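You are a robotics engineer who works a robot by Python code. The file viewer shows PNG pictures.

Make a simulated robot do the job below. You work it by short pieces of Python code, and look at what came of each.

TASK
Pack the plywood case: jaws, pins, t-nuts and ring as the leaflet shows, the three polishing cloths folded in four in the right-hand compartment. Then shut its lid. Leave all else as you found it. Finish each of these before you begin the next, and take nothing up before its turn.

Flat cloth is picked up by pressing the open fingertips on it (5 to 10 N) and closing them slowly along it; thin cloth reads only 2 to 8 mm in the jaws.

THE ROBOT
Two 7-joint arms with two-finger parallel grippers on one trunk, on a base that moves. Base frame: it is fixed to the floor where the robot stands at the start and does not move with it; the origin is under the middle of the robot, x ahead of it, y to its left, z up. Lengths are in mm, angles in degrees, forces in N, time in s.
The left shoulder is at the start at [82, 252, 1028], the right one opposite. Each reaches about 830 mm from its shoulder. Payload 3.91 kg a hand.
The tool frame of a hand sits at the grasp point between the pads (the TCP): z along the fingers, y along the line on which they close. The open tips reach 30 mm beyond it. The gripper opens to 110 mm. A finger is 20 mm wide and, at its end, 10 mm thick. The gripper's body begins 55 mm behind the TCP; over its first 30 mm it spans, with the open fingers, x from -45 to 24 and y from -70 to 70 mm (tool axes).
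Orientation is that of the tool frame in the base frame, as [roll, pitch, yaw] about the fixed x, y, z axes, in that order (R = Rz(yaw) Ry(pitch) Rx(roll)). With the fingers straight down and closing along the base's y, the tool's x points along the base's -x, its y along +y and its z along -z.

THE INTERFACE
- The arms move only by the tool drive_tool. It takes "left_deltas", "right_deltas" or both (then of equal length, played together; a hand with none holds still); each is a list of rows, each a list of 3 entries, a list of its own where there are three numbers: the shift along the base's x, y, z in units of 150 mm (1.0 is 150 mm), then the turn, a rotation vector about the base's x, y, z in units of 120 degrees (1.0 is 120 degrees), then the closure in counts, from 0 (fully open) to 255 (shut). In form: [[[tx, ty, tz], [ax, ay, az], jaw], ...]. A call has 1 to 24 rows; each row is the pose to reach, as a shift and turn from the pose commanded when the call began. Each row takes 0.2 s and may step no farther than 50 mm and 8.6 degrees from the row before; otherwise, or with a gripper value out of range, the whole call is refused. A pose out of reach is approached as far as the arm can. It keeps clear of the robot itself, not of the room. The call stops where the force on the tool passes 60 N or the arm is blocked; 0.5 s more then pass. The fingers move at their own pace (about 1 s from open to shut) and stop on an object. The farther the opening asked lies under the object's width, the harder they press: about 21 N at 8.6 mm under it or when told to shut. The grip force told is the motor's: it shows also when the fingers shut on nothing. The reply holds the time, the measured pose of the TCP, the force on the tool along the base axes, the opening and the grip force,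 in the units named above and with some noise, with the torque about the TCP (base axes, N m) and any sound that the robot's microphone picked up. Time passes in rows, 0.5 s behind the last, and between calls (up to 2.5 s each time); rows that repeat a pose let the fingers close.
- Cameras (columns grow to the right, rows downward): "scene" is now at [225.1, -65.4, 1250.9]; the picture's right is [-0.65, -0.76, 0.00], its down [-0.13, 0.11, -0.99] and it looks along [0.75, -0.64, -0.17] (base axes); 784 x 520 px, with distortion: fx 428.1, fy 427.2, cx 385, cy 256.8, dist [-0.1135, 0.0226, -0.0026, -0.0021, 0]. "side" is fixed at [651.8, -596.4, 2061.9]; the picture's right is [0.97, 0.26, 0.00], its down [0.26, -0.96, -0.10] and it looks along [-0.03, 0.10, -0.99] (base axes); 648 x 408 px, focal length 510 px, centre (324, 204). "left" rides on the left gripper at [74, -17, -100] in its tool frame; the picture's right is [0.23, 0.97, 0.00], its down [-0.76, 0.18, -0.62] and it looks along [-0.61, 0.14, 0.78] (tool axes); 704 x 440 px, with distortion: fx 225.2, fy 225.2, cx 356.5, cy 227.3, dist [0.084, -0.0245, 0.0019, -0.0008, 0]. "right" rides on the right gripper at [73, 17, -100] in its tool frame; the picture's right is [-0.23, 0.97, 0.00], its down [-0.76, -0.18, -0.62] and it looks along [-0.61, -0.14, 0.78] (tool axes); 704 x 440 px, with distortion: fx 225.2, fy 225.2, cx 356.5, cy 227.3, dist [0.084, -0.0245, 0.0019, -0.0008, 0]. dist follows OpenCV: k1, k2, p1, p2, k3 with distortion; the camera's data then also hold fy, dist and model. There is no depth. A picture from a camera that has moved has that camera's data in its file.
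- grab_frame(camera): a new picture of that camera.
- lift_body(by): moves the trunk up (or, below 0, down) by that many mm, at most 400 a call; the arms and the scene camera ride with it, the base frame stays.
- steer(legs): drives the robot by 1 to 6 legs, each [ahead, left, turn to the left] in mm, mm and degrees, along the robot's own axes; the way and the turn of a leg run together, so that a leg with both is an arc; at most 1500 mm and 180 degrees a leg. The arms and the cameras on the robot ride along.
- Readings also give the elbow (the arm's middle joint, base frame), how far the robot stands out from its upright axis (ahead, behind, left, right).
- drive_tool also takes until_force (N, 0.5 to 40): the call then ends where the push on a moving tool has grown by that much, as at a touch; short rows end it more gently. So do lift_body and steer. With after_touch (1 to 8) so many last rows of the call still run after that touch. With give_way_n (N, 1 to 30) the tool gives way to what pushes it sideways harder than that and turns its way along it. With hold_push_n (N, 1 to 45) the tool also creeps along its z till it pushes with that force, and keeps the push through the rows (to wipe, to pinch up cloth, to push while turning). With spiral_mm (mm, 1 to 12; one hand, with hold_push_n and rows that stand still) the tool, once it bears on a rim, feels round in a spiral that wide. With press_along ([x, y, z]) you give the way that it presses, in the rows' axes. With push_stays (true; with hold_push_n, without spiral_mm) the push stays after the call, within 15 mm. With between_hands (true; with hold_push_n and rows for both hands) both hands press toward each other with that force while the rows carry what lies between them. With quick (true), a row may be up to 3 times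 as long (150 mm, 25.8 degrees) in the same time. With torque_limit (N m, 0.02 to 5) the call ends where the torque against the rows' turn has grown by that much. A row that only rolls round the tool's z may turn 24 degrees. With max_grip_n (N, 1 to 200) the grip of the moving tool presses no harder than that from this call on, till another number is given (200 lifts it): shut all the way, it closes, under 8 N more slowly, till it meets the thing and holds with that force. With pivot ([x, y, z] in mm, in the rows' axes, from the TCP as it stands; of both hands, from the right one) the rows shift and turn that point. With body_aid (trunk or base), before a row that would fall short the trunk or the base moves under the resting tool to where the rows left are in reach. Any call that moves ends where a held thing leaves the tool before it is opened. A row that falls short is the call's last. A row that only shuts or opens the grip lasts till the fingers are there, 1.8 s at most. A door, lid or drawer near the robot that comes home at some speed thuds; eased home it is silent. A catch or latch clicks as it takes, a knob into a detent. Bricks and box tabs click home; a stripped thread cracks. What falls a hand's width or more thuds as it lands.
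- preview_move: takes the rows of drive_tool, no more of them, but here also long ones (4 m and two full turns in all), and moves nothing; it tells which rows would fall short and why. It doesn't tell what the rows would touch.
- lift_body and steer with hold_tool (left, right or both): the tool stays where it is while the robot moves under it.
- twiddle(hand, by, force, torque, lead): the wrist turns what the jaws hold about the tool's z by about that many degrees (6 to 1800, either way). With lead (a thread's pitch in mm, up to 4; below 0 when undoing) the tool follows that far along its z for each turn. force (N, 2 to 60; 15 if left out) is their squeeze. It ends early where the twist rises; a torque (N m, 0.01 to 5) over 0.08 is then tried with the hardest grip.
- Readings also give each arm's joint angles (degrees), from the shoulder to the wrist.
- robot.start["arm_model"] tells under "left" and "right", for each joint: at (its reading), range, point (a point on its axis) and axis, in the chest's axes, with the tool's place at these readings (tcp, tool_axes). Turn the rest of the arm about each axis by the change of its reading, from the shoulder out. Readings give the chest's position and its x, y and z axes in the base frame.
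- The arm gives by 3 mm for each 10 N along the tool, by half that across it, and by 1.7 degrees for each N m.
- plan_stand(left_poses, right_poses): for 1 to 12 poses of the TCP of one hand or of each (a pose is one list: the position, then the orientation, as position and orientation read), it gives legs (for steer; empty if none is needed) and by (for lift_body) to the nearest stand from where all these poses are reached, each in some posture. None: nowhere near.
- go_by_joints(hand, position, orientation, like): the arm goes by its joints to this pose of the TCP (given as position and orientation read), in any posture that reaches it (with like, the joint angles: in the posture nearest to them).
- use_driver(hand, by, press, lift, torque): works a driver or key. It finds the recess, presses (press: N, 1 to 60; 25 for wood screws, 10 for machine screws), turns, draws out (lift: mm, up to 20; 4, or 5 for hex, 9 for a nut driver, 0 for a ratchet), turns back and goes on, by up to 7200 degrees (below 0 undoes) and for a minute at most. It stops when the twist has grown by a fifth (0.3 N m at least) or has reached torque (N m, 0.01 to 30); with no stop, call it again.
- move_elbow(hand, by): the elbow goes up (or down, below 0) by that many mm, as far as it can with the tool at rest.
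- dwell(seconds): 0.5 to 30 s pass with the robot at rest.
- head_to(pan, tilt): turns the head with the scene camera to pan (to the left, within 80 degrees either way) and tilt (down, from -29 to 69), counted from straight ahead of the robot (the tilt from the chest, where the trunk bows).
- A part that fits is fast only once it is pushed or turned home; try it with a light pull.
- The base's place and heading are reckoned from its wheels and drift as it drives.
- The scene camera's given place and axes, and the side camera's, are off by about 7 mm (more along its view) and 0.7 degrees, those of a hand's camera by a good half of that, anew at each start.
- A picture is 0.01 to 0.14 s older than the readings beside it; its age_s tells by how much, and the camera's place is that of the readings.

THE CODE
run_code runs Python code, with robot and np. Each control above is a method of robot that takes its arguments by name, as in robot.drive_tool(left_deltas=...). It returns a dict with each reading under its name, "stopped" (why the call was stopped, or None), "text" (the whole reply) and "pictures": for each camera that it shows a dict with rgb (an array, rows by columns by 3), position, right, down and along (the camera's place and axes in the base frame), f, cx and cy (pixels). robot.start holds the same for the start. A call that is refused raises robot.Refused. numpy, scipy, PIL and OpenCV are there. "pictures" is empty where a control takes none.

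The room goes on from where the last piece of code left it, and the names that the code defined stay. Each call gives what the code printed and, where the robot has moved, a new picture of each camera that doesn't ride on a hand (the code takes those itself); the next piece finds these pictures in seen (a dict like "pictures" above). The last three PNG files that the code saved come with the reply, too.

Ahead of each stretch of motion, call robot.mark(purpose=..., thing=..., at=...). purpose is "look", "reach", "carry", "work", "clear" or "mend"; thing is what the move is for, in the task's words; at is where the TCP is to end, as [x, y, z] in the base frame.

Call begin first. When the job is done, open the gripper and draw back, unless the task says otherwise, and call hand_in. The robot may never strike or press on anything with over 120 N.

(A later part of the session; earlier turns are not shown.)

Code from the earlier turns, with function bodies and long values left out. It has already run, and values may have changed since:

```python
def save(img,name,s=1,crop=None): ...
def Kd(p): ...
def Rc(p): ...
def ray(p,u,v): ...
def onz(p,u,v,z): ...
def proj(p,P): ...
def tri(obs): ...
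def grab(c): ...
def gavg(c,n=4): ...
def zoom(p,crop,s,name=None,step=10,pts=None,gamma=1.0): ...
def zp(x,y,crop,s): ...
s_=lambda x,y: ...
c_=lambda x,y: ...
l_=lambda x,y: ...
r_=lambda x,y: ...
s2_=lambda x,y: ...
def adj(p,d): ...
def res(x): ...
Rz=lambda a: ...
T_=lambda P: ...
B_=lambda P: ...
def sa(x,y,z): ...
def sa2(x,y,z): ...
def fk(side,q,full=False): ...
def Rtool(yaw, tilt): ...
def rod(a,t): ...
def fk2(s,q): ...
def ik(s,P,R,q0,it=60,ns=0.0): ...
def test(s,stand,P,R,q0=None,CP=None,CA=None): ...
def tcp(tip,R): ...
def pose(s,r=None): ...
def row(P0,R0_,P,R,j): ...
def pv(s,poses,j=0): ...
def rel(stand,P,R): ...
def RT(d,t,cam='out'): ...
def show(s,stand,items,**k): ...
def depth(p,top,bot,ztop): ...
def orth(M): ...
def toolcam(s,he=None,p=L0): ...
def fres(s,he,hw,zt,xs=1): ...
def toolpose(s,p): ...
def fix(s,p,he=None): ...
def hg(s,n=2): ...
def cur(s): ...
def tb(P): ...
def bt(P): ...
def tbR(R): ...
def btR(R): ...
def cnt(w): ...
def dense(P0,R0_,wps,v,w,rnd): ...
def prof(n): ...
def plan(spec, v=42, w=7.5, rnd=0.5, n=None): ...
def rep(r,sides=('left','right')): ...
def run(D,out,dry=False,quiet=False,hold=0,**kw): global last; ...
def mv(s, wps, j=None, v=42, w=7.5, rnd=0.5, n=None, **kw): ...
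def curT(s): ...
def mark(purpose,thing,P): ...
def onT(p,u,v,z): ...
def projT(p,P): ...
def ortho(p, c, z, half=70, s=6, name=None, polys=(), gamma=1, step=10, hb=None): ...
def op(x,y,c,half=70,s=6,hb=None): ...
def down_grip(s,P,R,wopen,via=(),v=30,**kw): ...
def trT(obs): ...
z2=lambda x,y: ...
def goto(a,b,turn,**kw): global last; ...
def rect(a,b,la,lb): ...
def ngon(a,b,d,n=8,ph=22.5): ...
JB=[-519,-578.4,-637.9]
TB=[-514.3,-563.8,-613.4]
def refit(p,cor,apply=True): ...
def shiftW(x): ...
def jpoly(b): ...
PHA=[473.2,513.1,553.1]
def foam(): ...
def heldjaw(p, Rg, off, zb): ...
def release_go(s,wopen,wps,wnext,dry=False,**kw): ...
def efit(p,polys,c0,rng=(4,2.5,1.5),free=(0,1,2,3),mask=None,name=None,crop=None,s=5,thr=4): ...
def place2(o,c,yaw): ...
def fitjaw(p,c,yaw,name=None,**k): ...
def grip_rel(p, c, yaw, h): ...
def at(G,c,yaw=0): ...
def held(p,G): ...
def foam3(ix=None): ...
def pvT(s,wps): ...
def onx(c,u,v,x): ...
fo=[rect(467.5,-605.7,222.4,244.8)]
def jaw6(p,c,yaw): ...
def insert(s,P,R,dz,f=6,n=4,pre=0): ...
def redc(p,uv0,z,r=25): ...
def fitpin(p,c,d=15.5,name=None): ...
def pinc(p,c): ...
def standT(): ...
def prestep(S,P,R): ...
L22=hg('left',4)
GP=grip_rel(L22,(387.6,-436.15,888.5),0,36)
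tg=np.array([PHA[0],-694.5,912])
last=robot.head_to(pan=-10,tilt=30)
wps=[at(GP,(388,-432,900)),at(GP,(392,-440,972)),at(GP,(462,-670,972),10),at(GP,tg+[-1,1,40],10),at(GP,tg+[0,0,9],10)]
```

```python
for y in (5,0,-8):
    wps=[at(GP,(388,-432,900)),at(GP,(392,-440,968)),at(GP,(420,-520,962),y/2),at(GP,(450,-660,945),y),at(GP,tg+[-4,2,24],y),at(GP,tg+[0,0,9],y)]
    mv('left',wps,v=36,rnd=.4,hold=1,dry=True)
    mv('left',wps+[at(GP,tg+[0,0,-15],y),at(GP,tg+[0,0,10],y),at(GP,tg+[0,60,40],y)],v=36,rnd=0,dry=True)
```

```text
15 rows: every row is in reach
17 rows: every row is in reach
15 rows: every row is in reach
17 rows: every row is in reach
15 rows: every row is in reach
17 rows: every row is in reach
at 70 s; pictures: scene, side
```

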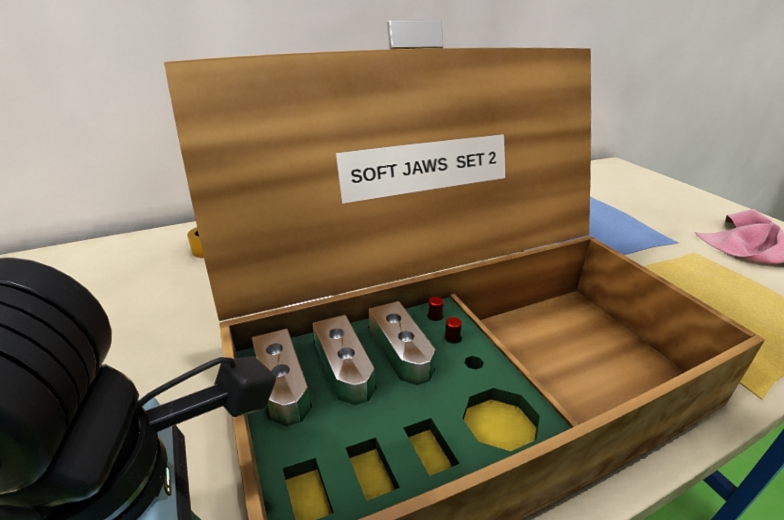

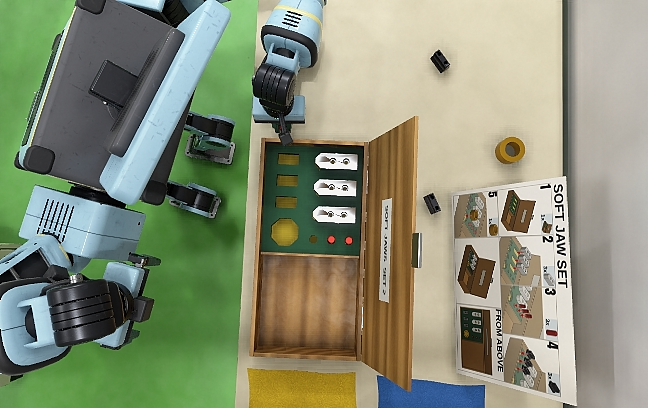

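```python
y=0
wps=[at(GP,(388,-432,900)),at(GP,(392,-438,972)),at(GP,(420,-520,966),y/2),at(GP,(450,-660,947),y),at(GP,tg+[-4,2,26],y),at(GP,tg+[0,0,9],y)]
r=mv('left',wps,v=36,rnd=.4,hold=1)
L23=hg('left',4); h=held(L23,GP); print(h); pinc(L23,h[0]+[0,0,36])
save(ortho(L23,(480,-690),912,90,6,None,foam()+fo,gamma=.6,hb=60),'a.png')
save(np.hstack([zoom(q,(320,150,390,225),7,gamma=.6) for q in (L22,L23)]),'b.png')
```

```text
t 73.2 stopped None []
  left T [ 473.8 -689.6  972. ] F [0.0, 0.5, -0.5] M [-0.07, 0.0, -0.01] w 14.7 g 21.0 q [135.4, -10.7, -81.9, 60.0, -82.8, 90.7, -3.8] elb [ 413. -361. 1099.]
(array([ 473.52585738, -694.30510501,  920.9185701 ]), array([ 0.1641497 , -0.08567065,  0.04790703]))
pin [ 473.84 -695.2 ] dia 16.4
at 73 s; pictures: scene, side, a.png, b.png
```

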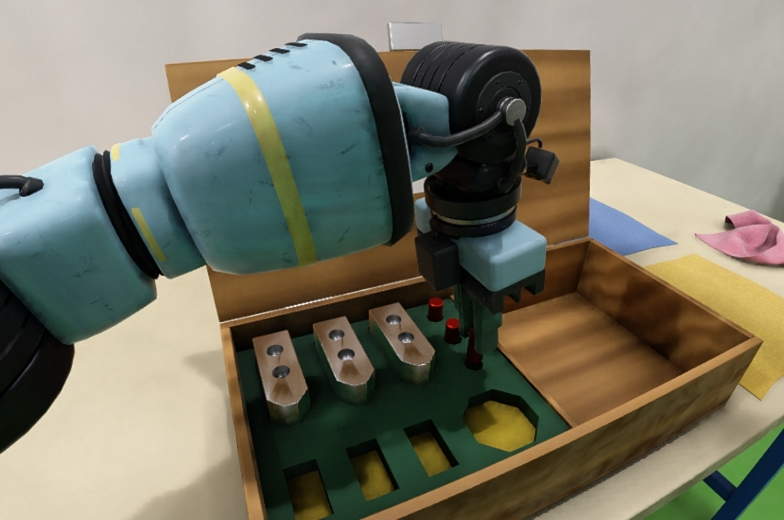

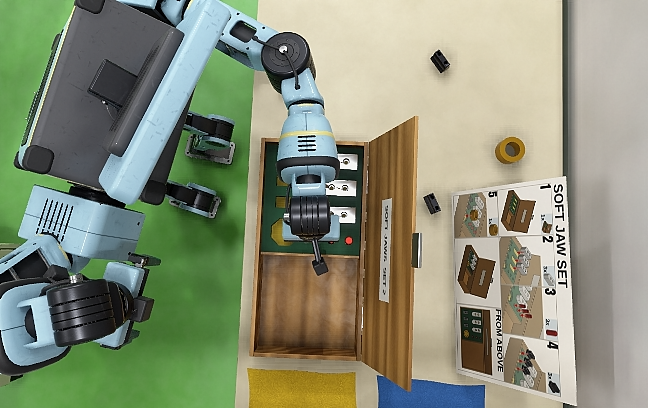

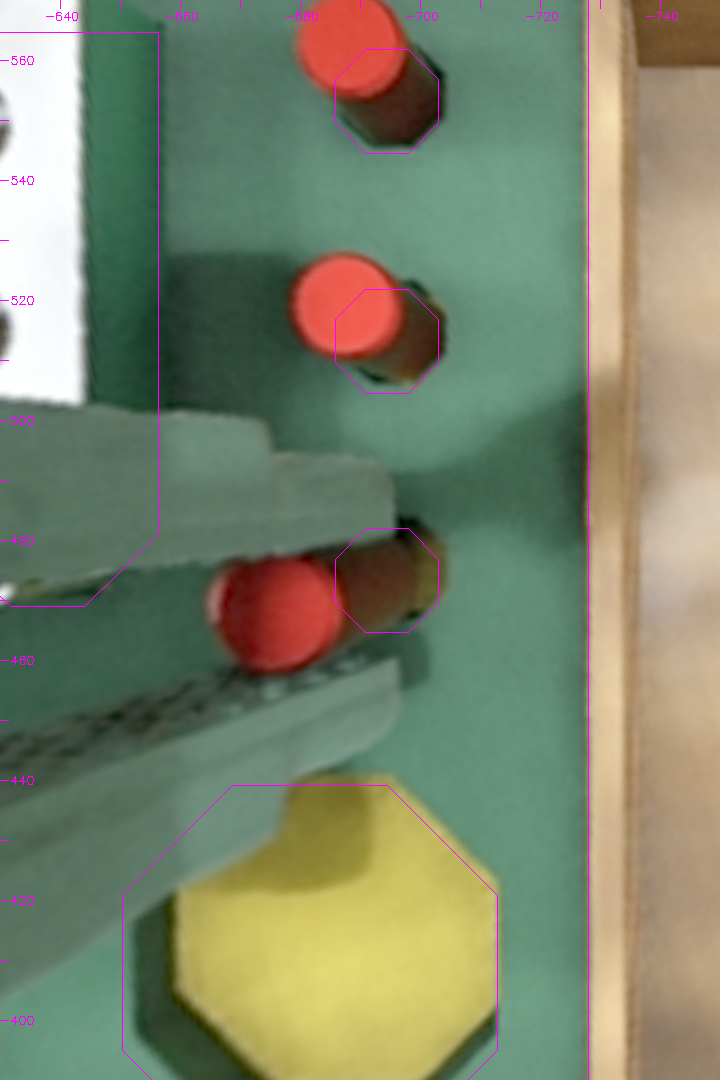

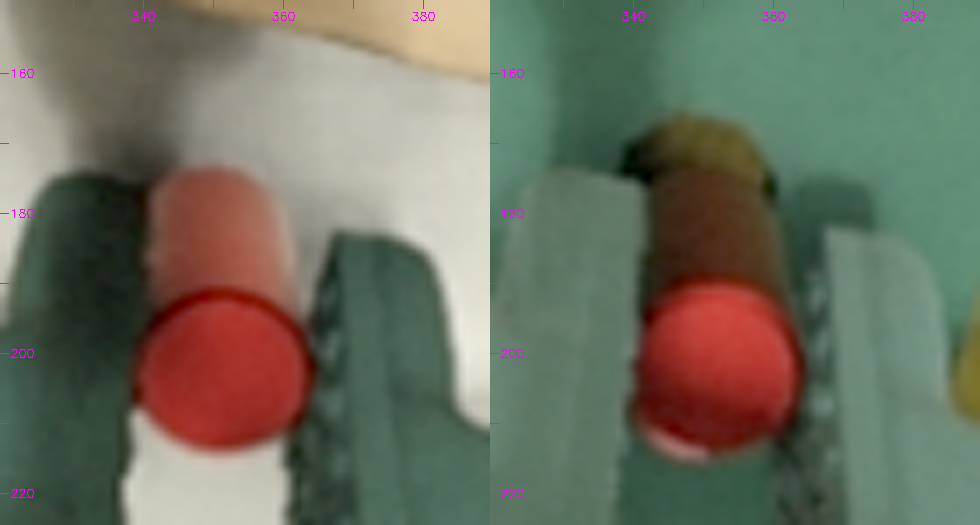

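```python
P,R=at(GP,(474.7,-695.3,912))
r=insert('left',P,R,16.5,3)
L24=hg('left',2); ortho(L24,(515,-690),933,55,7,'a.png',[ngon(a+1.5,-695.3,15.6,32) for a in PHA],gamma=.7,hb=35);
```

```text
t 74.6 stopped None []
  left T [ 474.7 -690.8  946.2] F [0.1, 0.5, -0.6] M [-0.08, 0.01, 0.0] w 14.7 g 21.0 q [132.9, -10.0, -83.3, 61.8, -84.1, 88.2, -3.2] elb [ 417. -358. 1084.]
sank 16.7 [-0.3 -0.2]
at 75 s; pictures: scene, side, a.png
```

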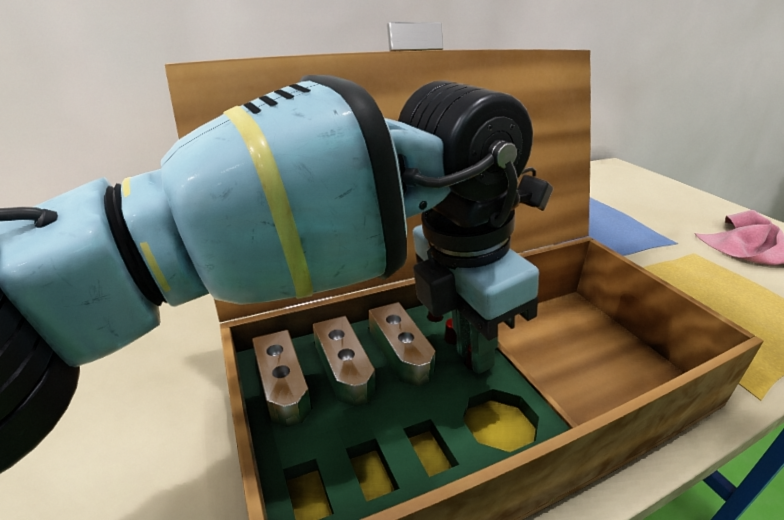

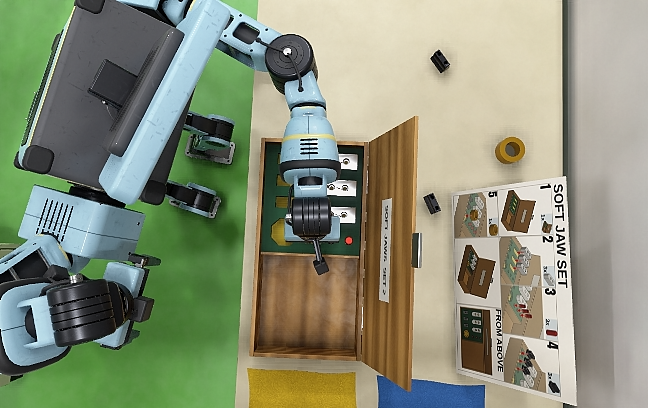

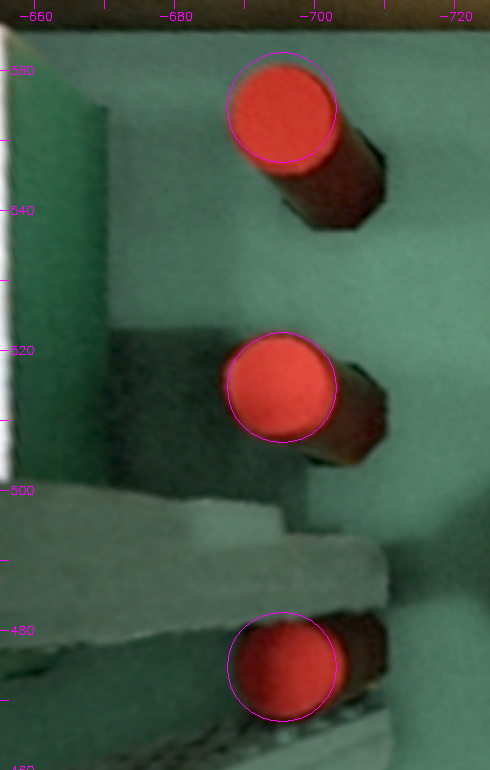

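```python
P,R=curT('left')
RN=RT(-45,0); tip=np.array([382,-294.7,874.]); hov=tip-30*RN[:,2]+[0,0,50]
wps=[(P+[0,3,34],R),(np.array([455,-640,992]),R),(np.array([410,-470,1003]),RT(-65,5)),(hov+[0,-15,30],RN),(hov,RN)]
ok=release_go('left',24,wps+[(hov-[0,0,52],RN)],40,dry=True)
if 'every row' in ok['text']:
    mark('reach','t-nut',hov); r=release_go('left',24,wps,40)
    L25=hg('left',4); save(L25['rgb'],'a.png',2); ortho(L25,(382,-294.7),886,40,10,'b.png',gamma=.6)
```

```text
16 rows: every row is in reach
t 78.3 stopped None []
  left T [ 382.2 -293.4  953.3] F [-0.1, 0.4, -0.2] M [-0.05, 0.0, 0.01] w 39.8 g 0.0 q [139.0, 57.0, -81.6, 136.4, -69.2, 98.3, 48.7] elb [ 373.   10. 1088.]
at 78 s; pictures: scene, side, a.png, b.png
```

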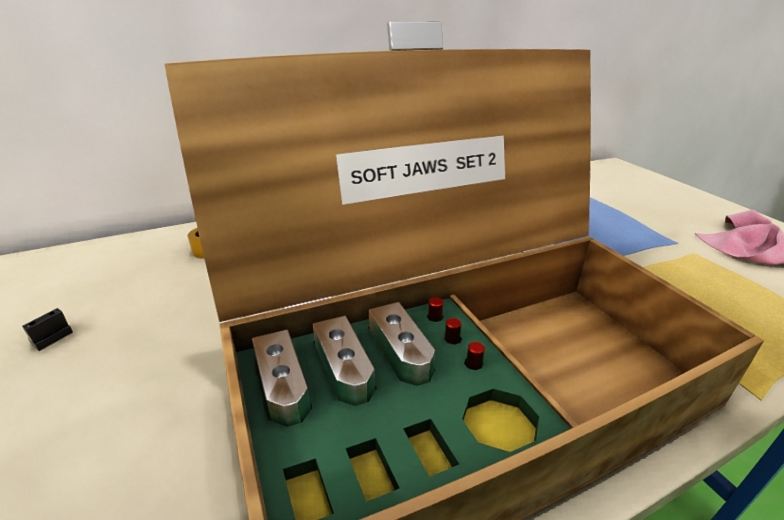

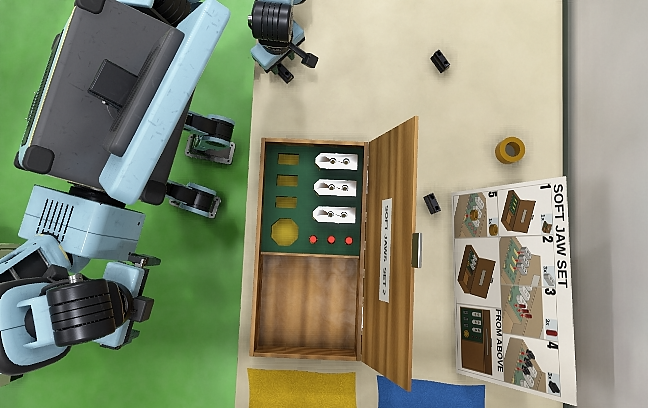

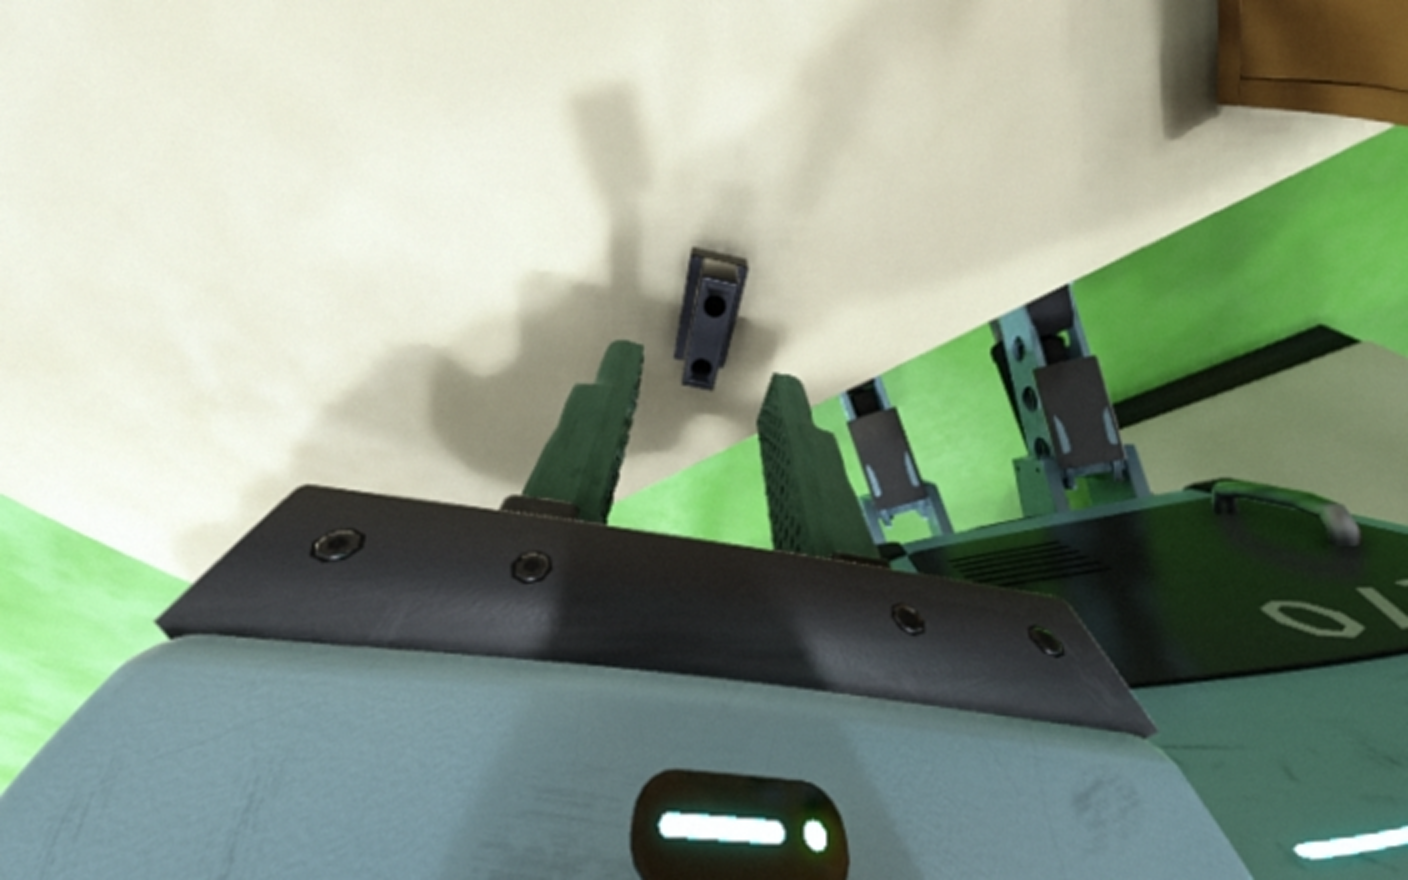

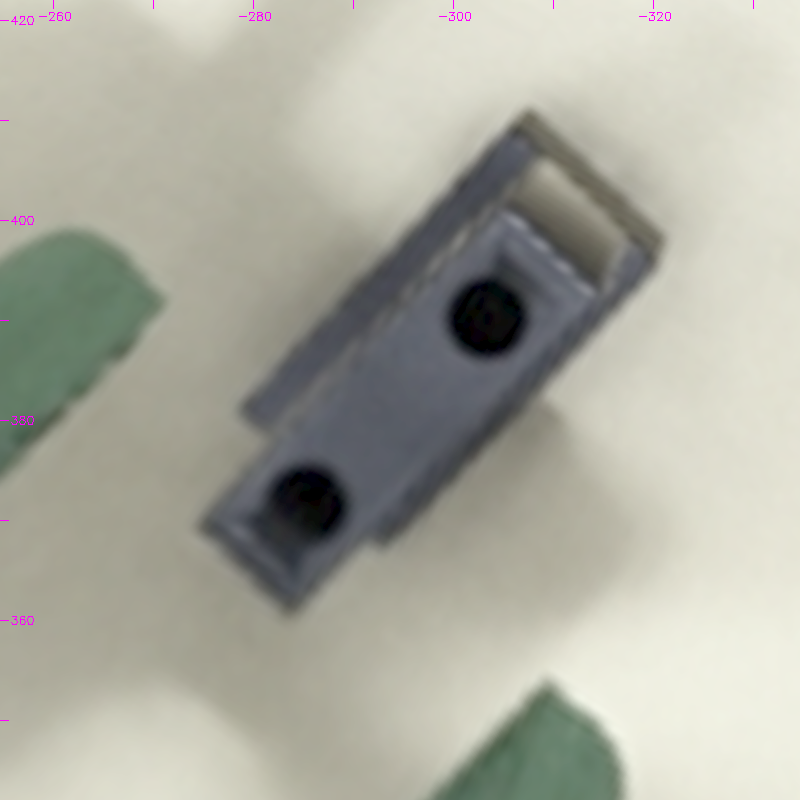

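```python
NO=rect(0,0,44,13.5)
def nutpolys(c,yaw): return [place2(ngon(a,0,8,12),c,yaw) for a in(-13,13)]
def fitnut(p,c,yaw,name=None,free=(0,1,3)):
    x=efit(p,nutpolys(c,yaw),c,rng=(3,2,1.2),free=free,name=name,s=8,thr=2); return np.array(c)+x[:3],yaw+x[3]
cN,yN=fitnut(L25,(381,-294.5,886),-44); print(cN,yN)
RN=RT(yN,0); PN=cN+[0,0,-12.5]-30*RN[:,2]
mark('reach','t-nut',PN)
r=down_grip('left',PN,RN,34)
L26=hg('left',4); cN2,yN2=fitnut(L26,cN,yN); print(cN2,yN2,fitnut(L26,cN2,yN2,free=(0,1,2,3)))
ortho(L26,cN[:2],886,40,10,'b.png',[place2(NO,cN2,yN2)]+nutpolys(cN2,yN2),gamma=.6)
ortho(L26,cN[:2],853,40,10,'a.png',[place2(rect(0,0,44,23),cN2,yN2)],gamma=.6);
```

```text
efit [-0.2   0.09  0.   -0.05] n 22 med 0.19
[ 380.79694473 -294.40698063  886.        ] -44.0508490395503
t 79.6 stopped None []
  left T [ 380.9 -293.4  902.4] F [0.1, 0.8, -0.3] M [-0.06, -0.02, 0.02] w 13.6 g 20.6 q [132.4, 58.1, -85.0, 139.6, -78.0, 94.3, 50.6] elb [ 375.   14. 1063.]
efit [-0.17 -0.06  0.    0.42] n 22 med 0.25
efit [ 0.37 -0.2   0.65  0.07] n 22 med 0.29
[ 380.62997004 -294.46721454  886.        ] -43.630791005433494 (array([ 381.00129233, -294.66258916,  886.64893041]), -43.55630642266361)
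at 80 s; pictures: scene, side, b.png, a.png
```

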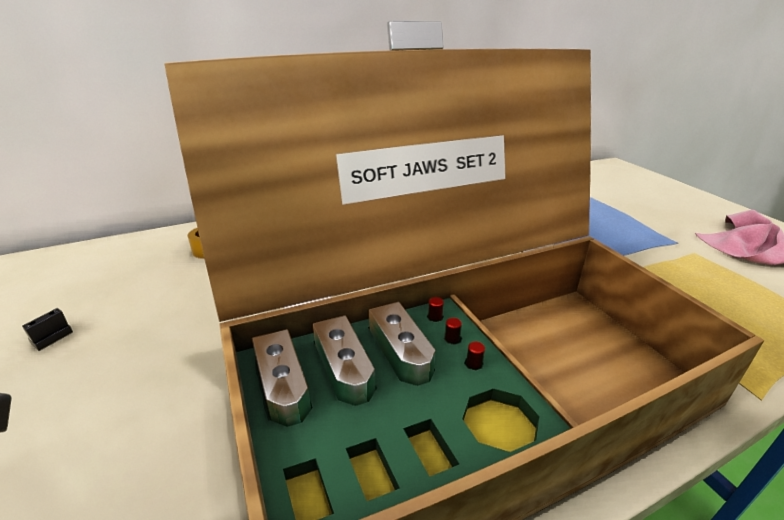

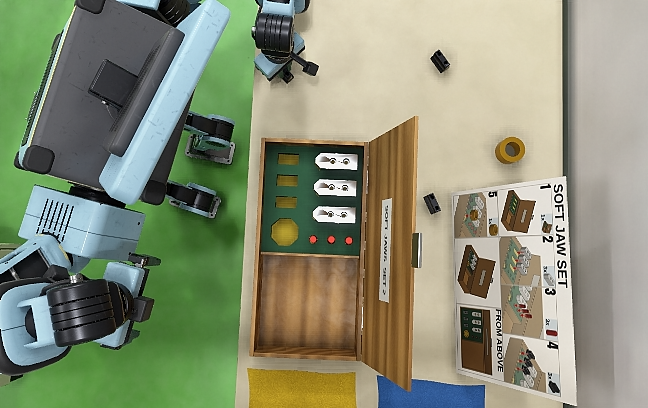

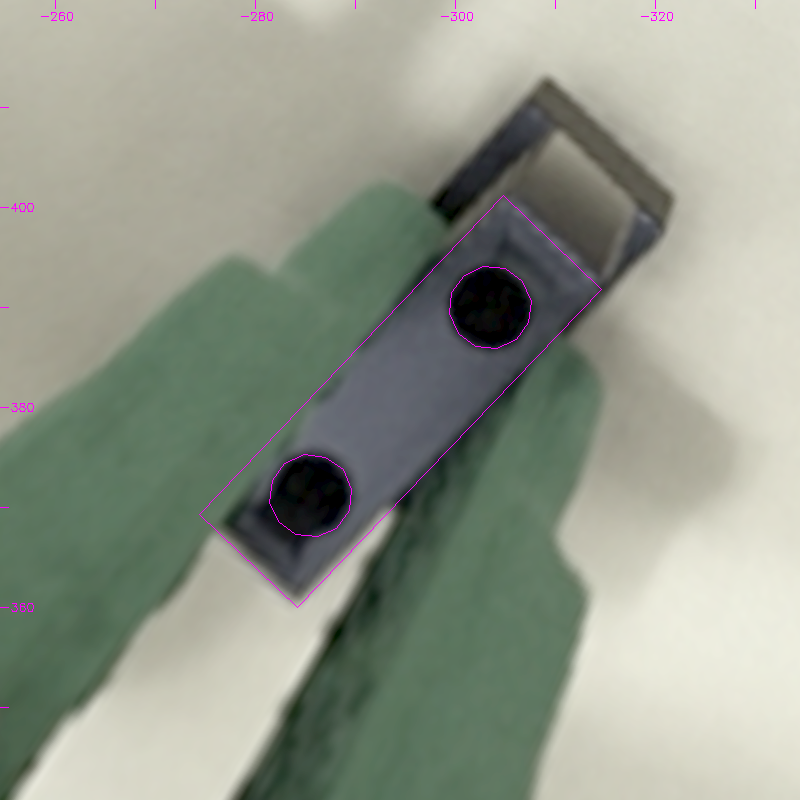

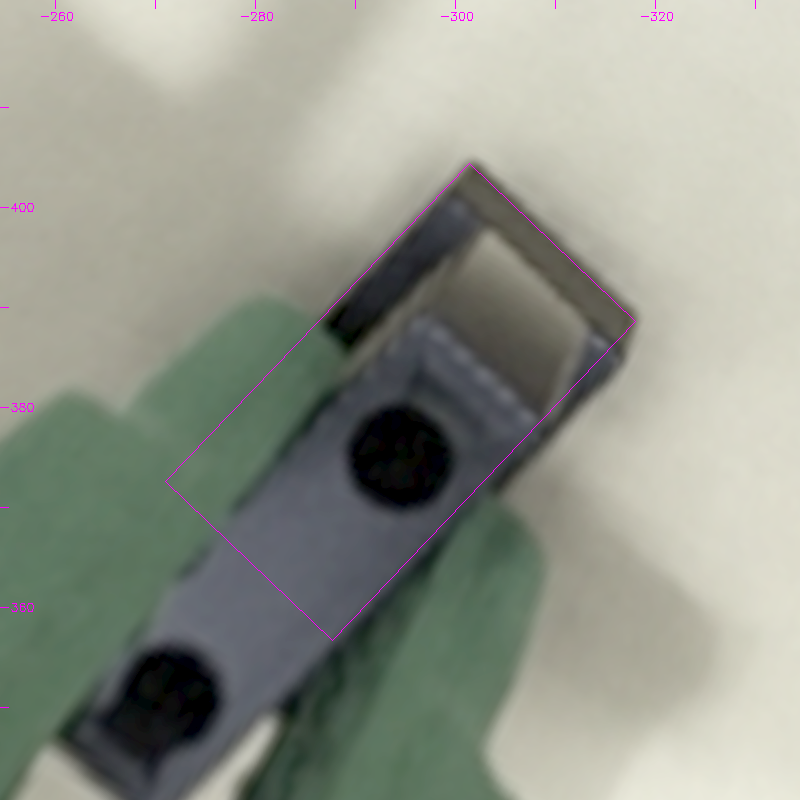

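```python
GN=grip_rel(L26,(380.8,-294.55,886),-43.8,33); print(GN[0])
tg=np.array([407.7,TB[0],912])
wps=[at(GN,(384,-300,900),-42),at(GN,(398,-400,965),-22),at(GN,(406,-500,970),-3),at(GN,tg+[0,0,40]),at(GN,tg+[0,0,9])]
mark('carry','t-nut',at(GN,tg-[0,0,17])[0])
if 'every row' in mv('left',wps+[at(GN,tg-[0,0,18])],v=36,rnd=.4,dry=True)['text']:
    r=mv('left',wps,v=36,rnd=.4,hold=1)
    L27=hg('left',4); h=held(L27,GN); print(h,fitnut(L27,h[0]+[0,0,33],0,free=(0,1,2,3)))
    efit(L27,foam3([4,5]),tg)
    save(ortho(L27,(425,-555),912,60,7,None,foam()+fo,gamma=.6,hb=85),'a.png')
```

```text
[-0.11114544 -0.01028491 50.26284987]
13 rows: every row is in reach
t 82.3 stopped None []
  left T [ 407.8 -513.3  970.9] F [0.0, 0.5, -2.2] M [-0.06, 0.0, 0.0] w 13.6 g 21.2 q [144.9, 16.4, -89.9, 104.9, -69.3, 90.5, 100.6] elb [ 438. -205. 1146.]
efit [0.13 0.09 0.41 0.56] n 20 med 0.24
(array([ 407.90588232, -514.41356791,  921.26575447]), array([-0.04932298, -0.03816319, -0.27769252])) (array([ 408.03094351, -514.31912893,  954.67176912]), 0.56162225347541)
efit [-1.2  -1.82 -0.61  0.04] n 148 med 0.26
at 82 s; pictures: scene, side, a.png
```

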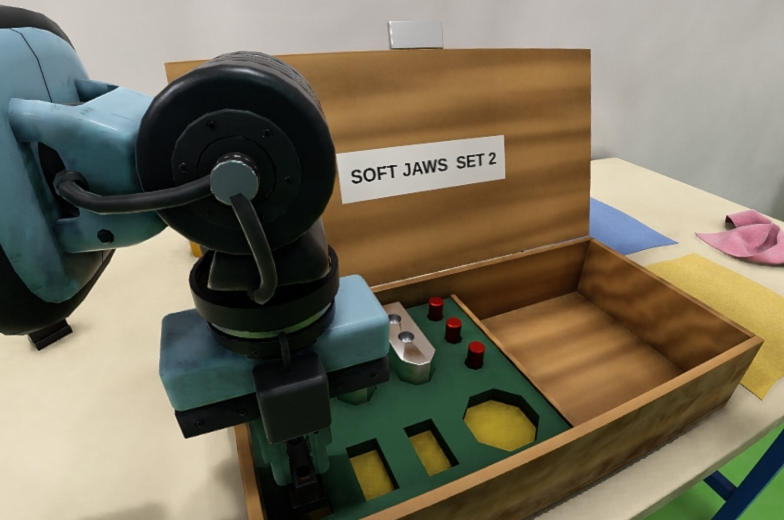

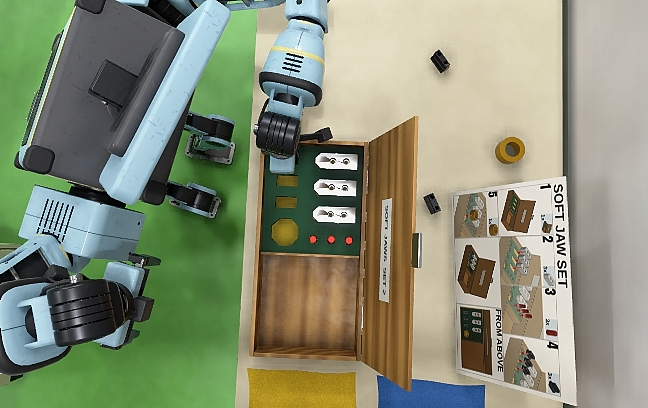

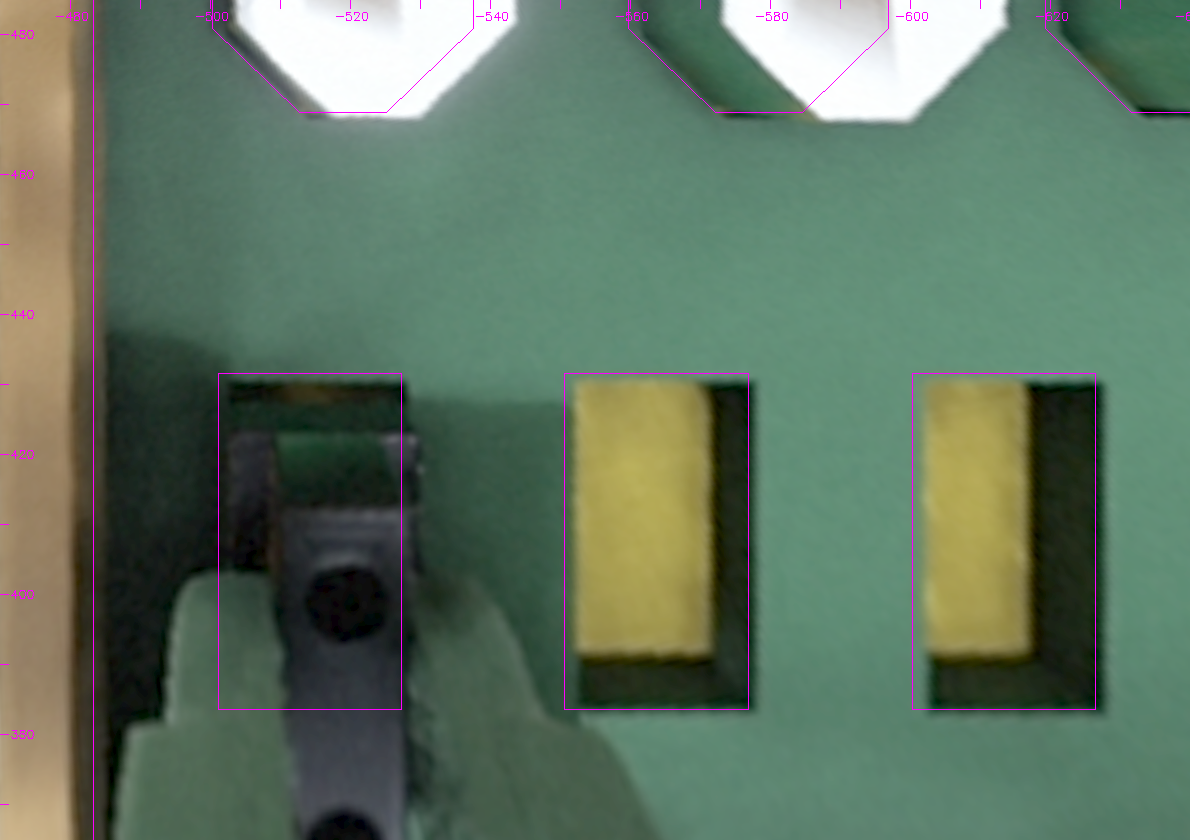

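```python
def foam(): return [jpoly(b) for b in JB]+[rect(407.6,b,47.2,25.8) for b in TB]+[ngon(407.8,-681.7,61.5)]+[ngon(a,-694.5,17.3) for a in PHA]
P,R=at(GN,(406.8,-515.3,912),-.1)
r=insert('left',P,R,18.5,4)
```

```text
t 84.2 stopped stopped in row 4 (left hand): the force on the tool changed by as much as was asked; the commanded pose now lies on the row's line, as far along as the tool got []
  left T [ 407.  -514.3  946.3] F [0.1, 0.5, -2.2] M [-0.08, 0.01, 0.0] w 13.6 g 21.2 q [142.8, 16.4, -91.6, 106.5, -71.9, 88.4, 102.0] elb [ 442. -207. 1135.]
sank 15.2 [ 0.2 -0.1]
at 84 s; pictures: scene, side
```

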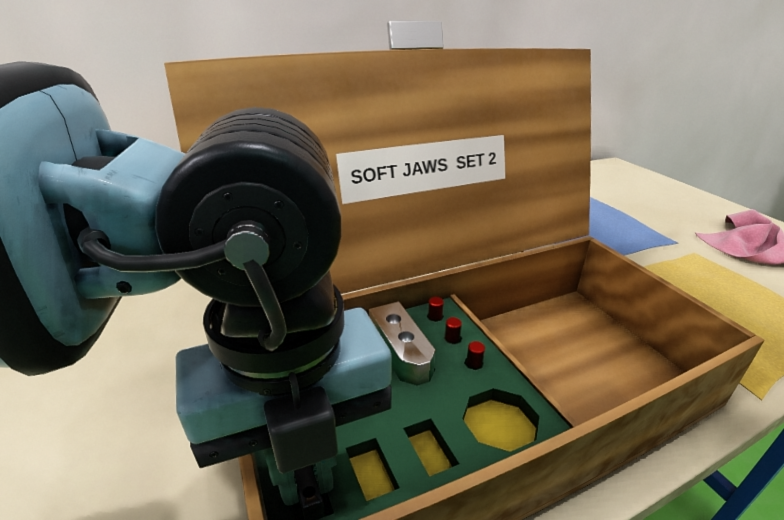

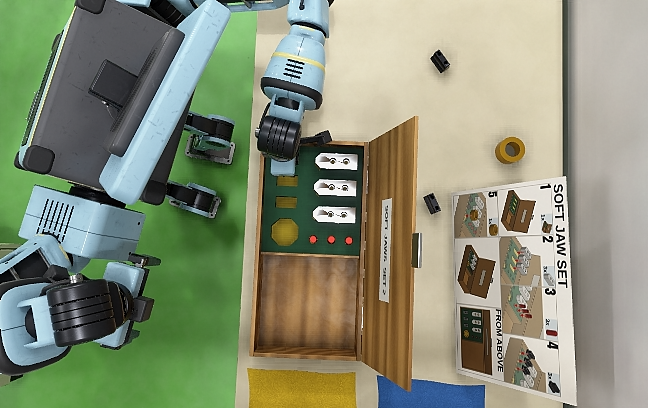

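```python
P,R=curT('left')
RN=RT(-51,14); tip=np.array([759.5,-250,875.]); hov=tip-30*RN[:,2]+[0,0,50]
wps=[(P+[0,0,55],R),(np.array([470,-420,1005]),RT(-15,5)),(hov+[-50,-15,25],RT(-47,13)),(hov,RN)]
ok=release_go('left',21,wps+[(hov-[0,0,52],RN)],40,dry=True)
if 'every row' in ok['text']:
    mark('reach','t-nut',hov); r=release_go('left',21,wps,40)
    L28=hg('left',4); save(L28['rgb'],'a.png',1.5); ortho(L28,(759.5,-250),885,40,10,'b.png',gamma=.6)
```

```text
17 rows: every row is in reach
t 87.8 stopped None []
  left T [ 754.8 -242.4  953. ] F [0.3, 0.5, -0.5] M [-0.07, 0.02, -0.02] w 40.7 g 0.1 q [133.2, 34.3, -86.5, 46.9, -84.1, 88.8, -25.8] elb [ 440. -106. 1078.]
at 88 s; pictures: scene, side, a.png, b.png
```

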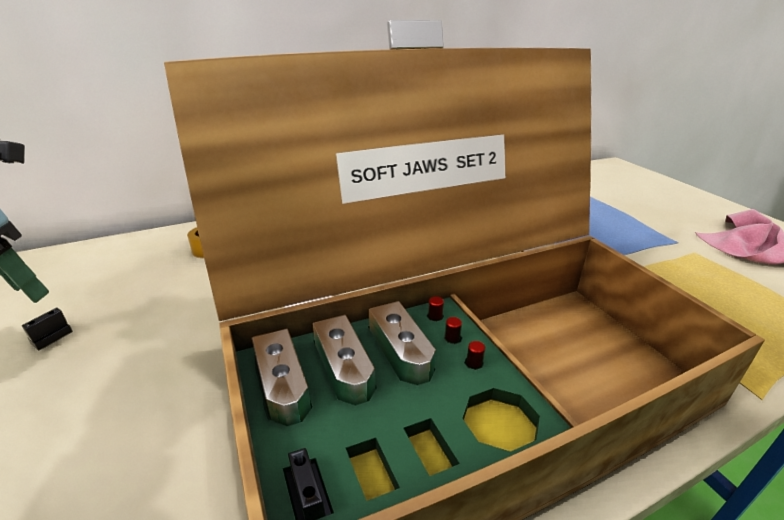

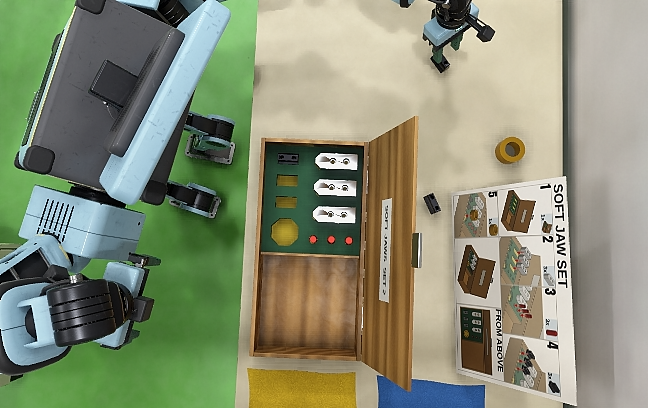

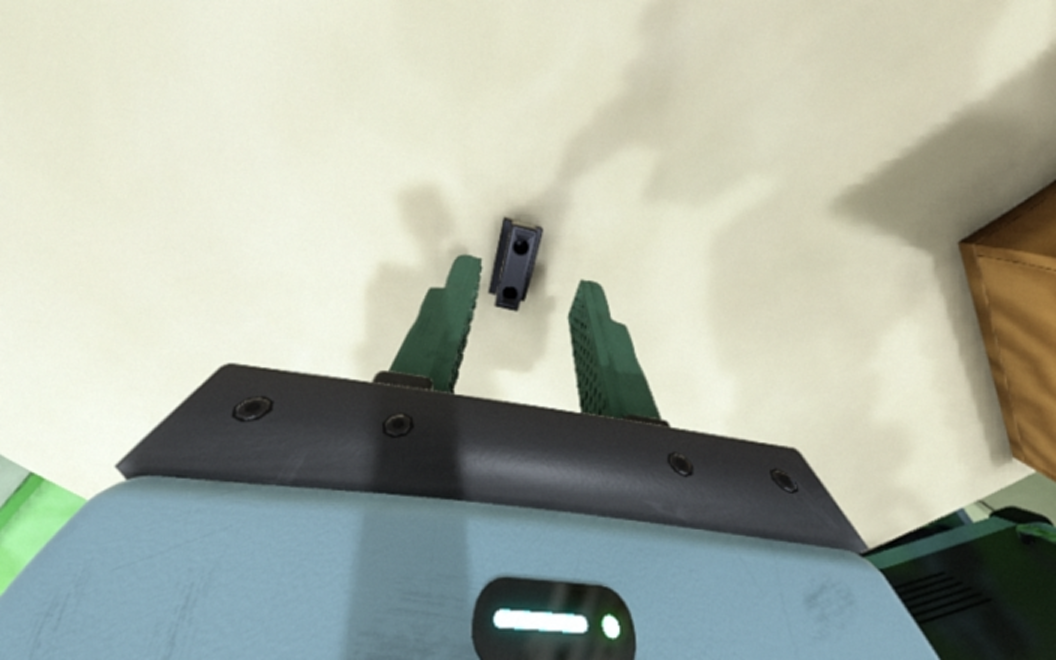

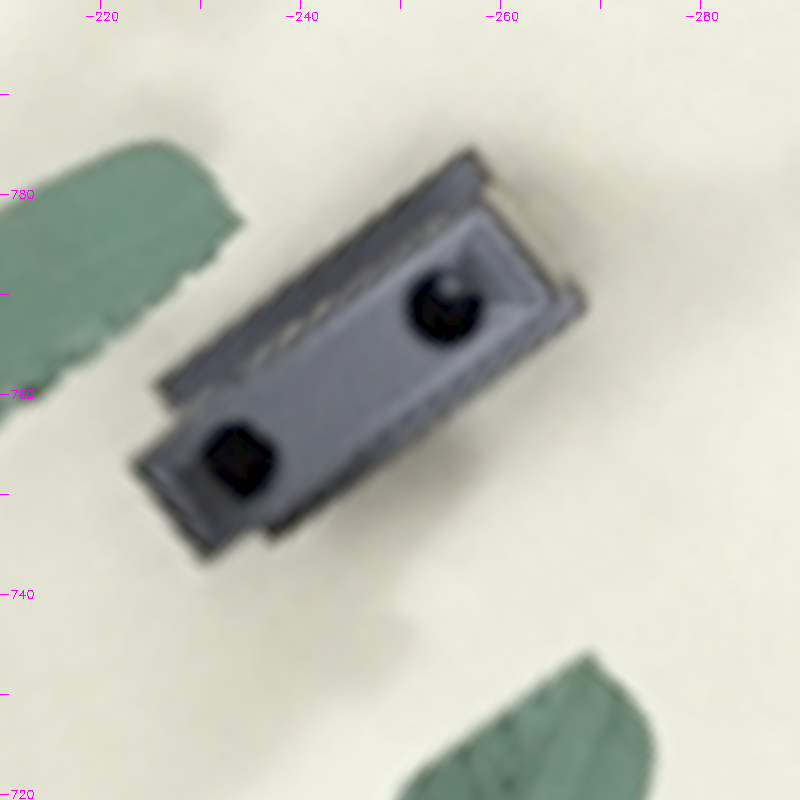

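```python
cN,yN=fitnut(L28,(761.1,-244.2,884.5),-53.4); print(cN,yN)
RN=RT(yN,14); PN=cN+[0,0,-11.5]-30*RN[:,2]+Rz(yN)@[1.3,0,0]
mark('reach','t-nut',PN)
r=down_grip('left',PN,RN,34)
L29=hg('left',4); cN2,yN2=fitnut(L29,cN,yN); print(cN2,yN2,fitnut(L29,cN2,yN2,free=(0,1,2,3)))
ortho(L29,cN[:2],cN[2],35,10,'b.png',[place2(NO,cN2,yN2)]+nutpolys(cN2,yN2),gamma=.6)
GN=grip_rel(L29,cN2,(yN+yN2)/2,33); print(GN[0])
if 12<r['left_gripper_width']<15.5:
    tg=np.array([406.8,TB[1]-1,912])
    wps=[at(GN,(752,-248,895),yN+3),at(GN,(480,-400,965),-15),at(GN,(410,-530,970),-2),at(GN,tg+[0,3,40]),at(GN,tg+[0,0,9])]
    mark('carry','t-nut',at(GN,tg-[0,0,15])[0])
    if 'every row' in mv('left',wps+[at(GN,tg-[0,0,16])],v=38,rnd=.4,dry=True)['text']:
        r=mv('left',wps,v=38,rnd=.4,hold=1)
        L30=hg('left',4); h=held(L30,GN); print(h,fitnut(L30,h[0]+[0,0,33],0,free=(0,1,2,3)))
        efit(L30,foam3([5,6]),tg)
        save(ortho(L30,(425,-585),912,60,7,None,foam()+fo,gamma=.6,hb=85),'a.png')
```

```text
efit [-0.08  0.06  0.    0.1 ] n 22 med 0.26
[ 761.01595542 -244.13554077  884.5       ] -53.30219020331139
t 89.3 stopped None []
  left T [ 757.7 -238.1  901.6] F [0.2, 0.7, -0.1] M [-0.03, -0.02, 0.0] w 13.6 g 21.1 q [128.2, 35.9, -86.5, 48.9, -84.8, 83.8, -28.0] elb [ 441.  -98. 1052.]
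efit [0.32 0.04 0.   0.65] n 20 med 0.41
efit [-0.2   0.36 -1.68 -0.48] n 24 med 0.45
[ 761.33348611 -244.09601614  884.5       ] -52.65712076783781 (array([ 761.12898128, -243.73628852,  882.82112721]), -53.14167895726114)
[-6.08310219 -0.11535804 50.75349194]
19 rows: every row is in reach
t 93.3 stopped None []
  left T [ 401.  -565.   970.4] F [0.0, 0.4, -2.3] M [-0.05, 0.01, 0.0] w 13.6 g 21.5 q [146.6, 5.9, -90.2, 103.1, -81.1, 92.0, 108.6] elb [ 427. -266. 1158.]
efit [-0.64 -0.68 -2.67  0.63] n 18 med 0.22
(array([ 406.96636175, -565.53328045,  920.29695046]), array([ 0.28552345, -0.03150001, -0.04647081])) (array([ 406.32400862, -566.21541917,  950.63188805]), 0.6275014086377608)
efit [-0.46 -1.78 -0.51 -0.24] n 159 med 0.25
at 93 s; pictures: scene, side, b.png, a.png
```

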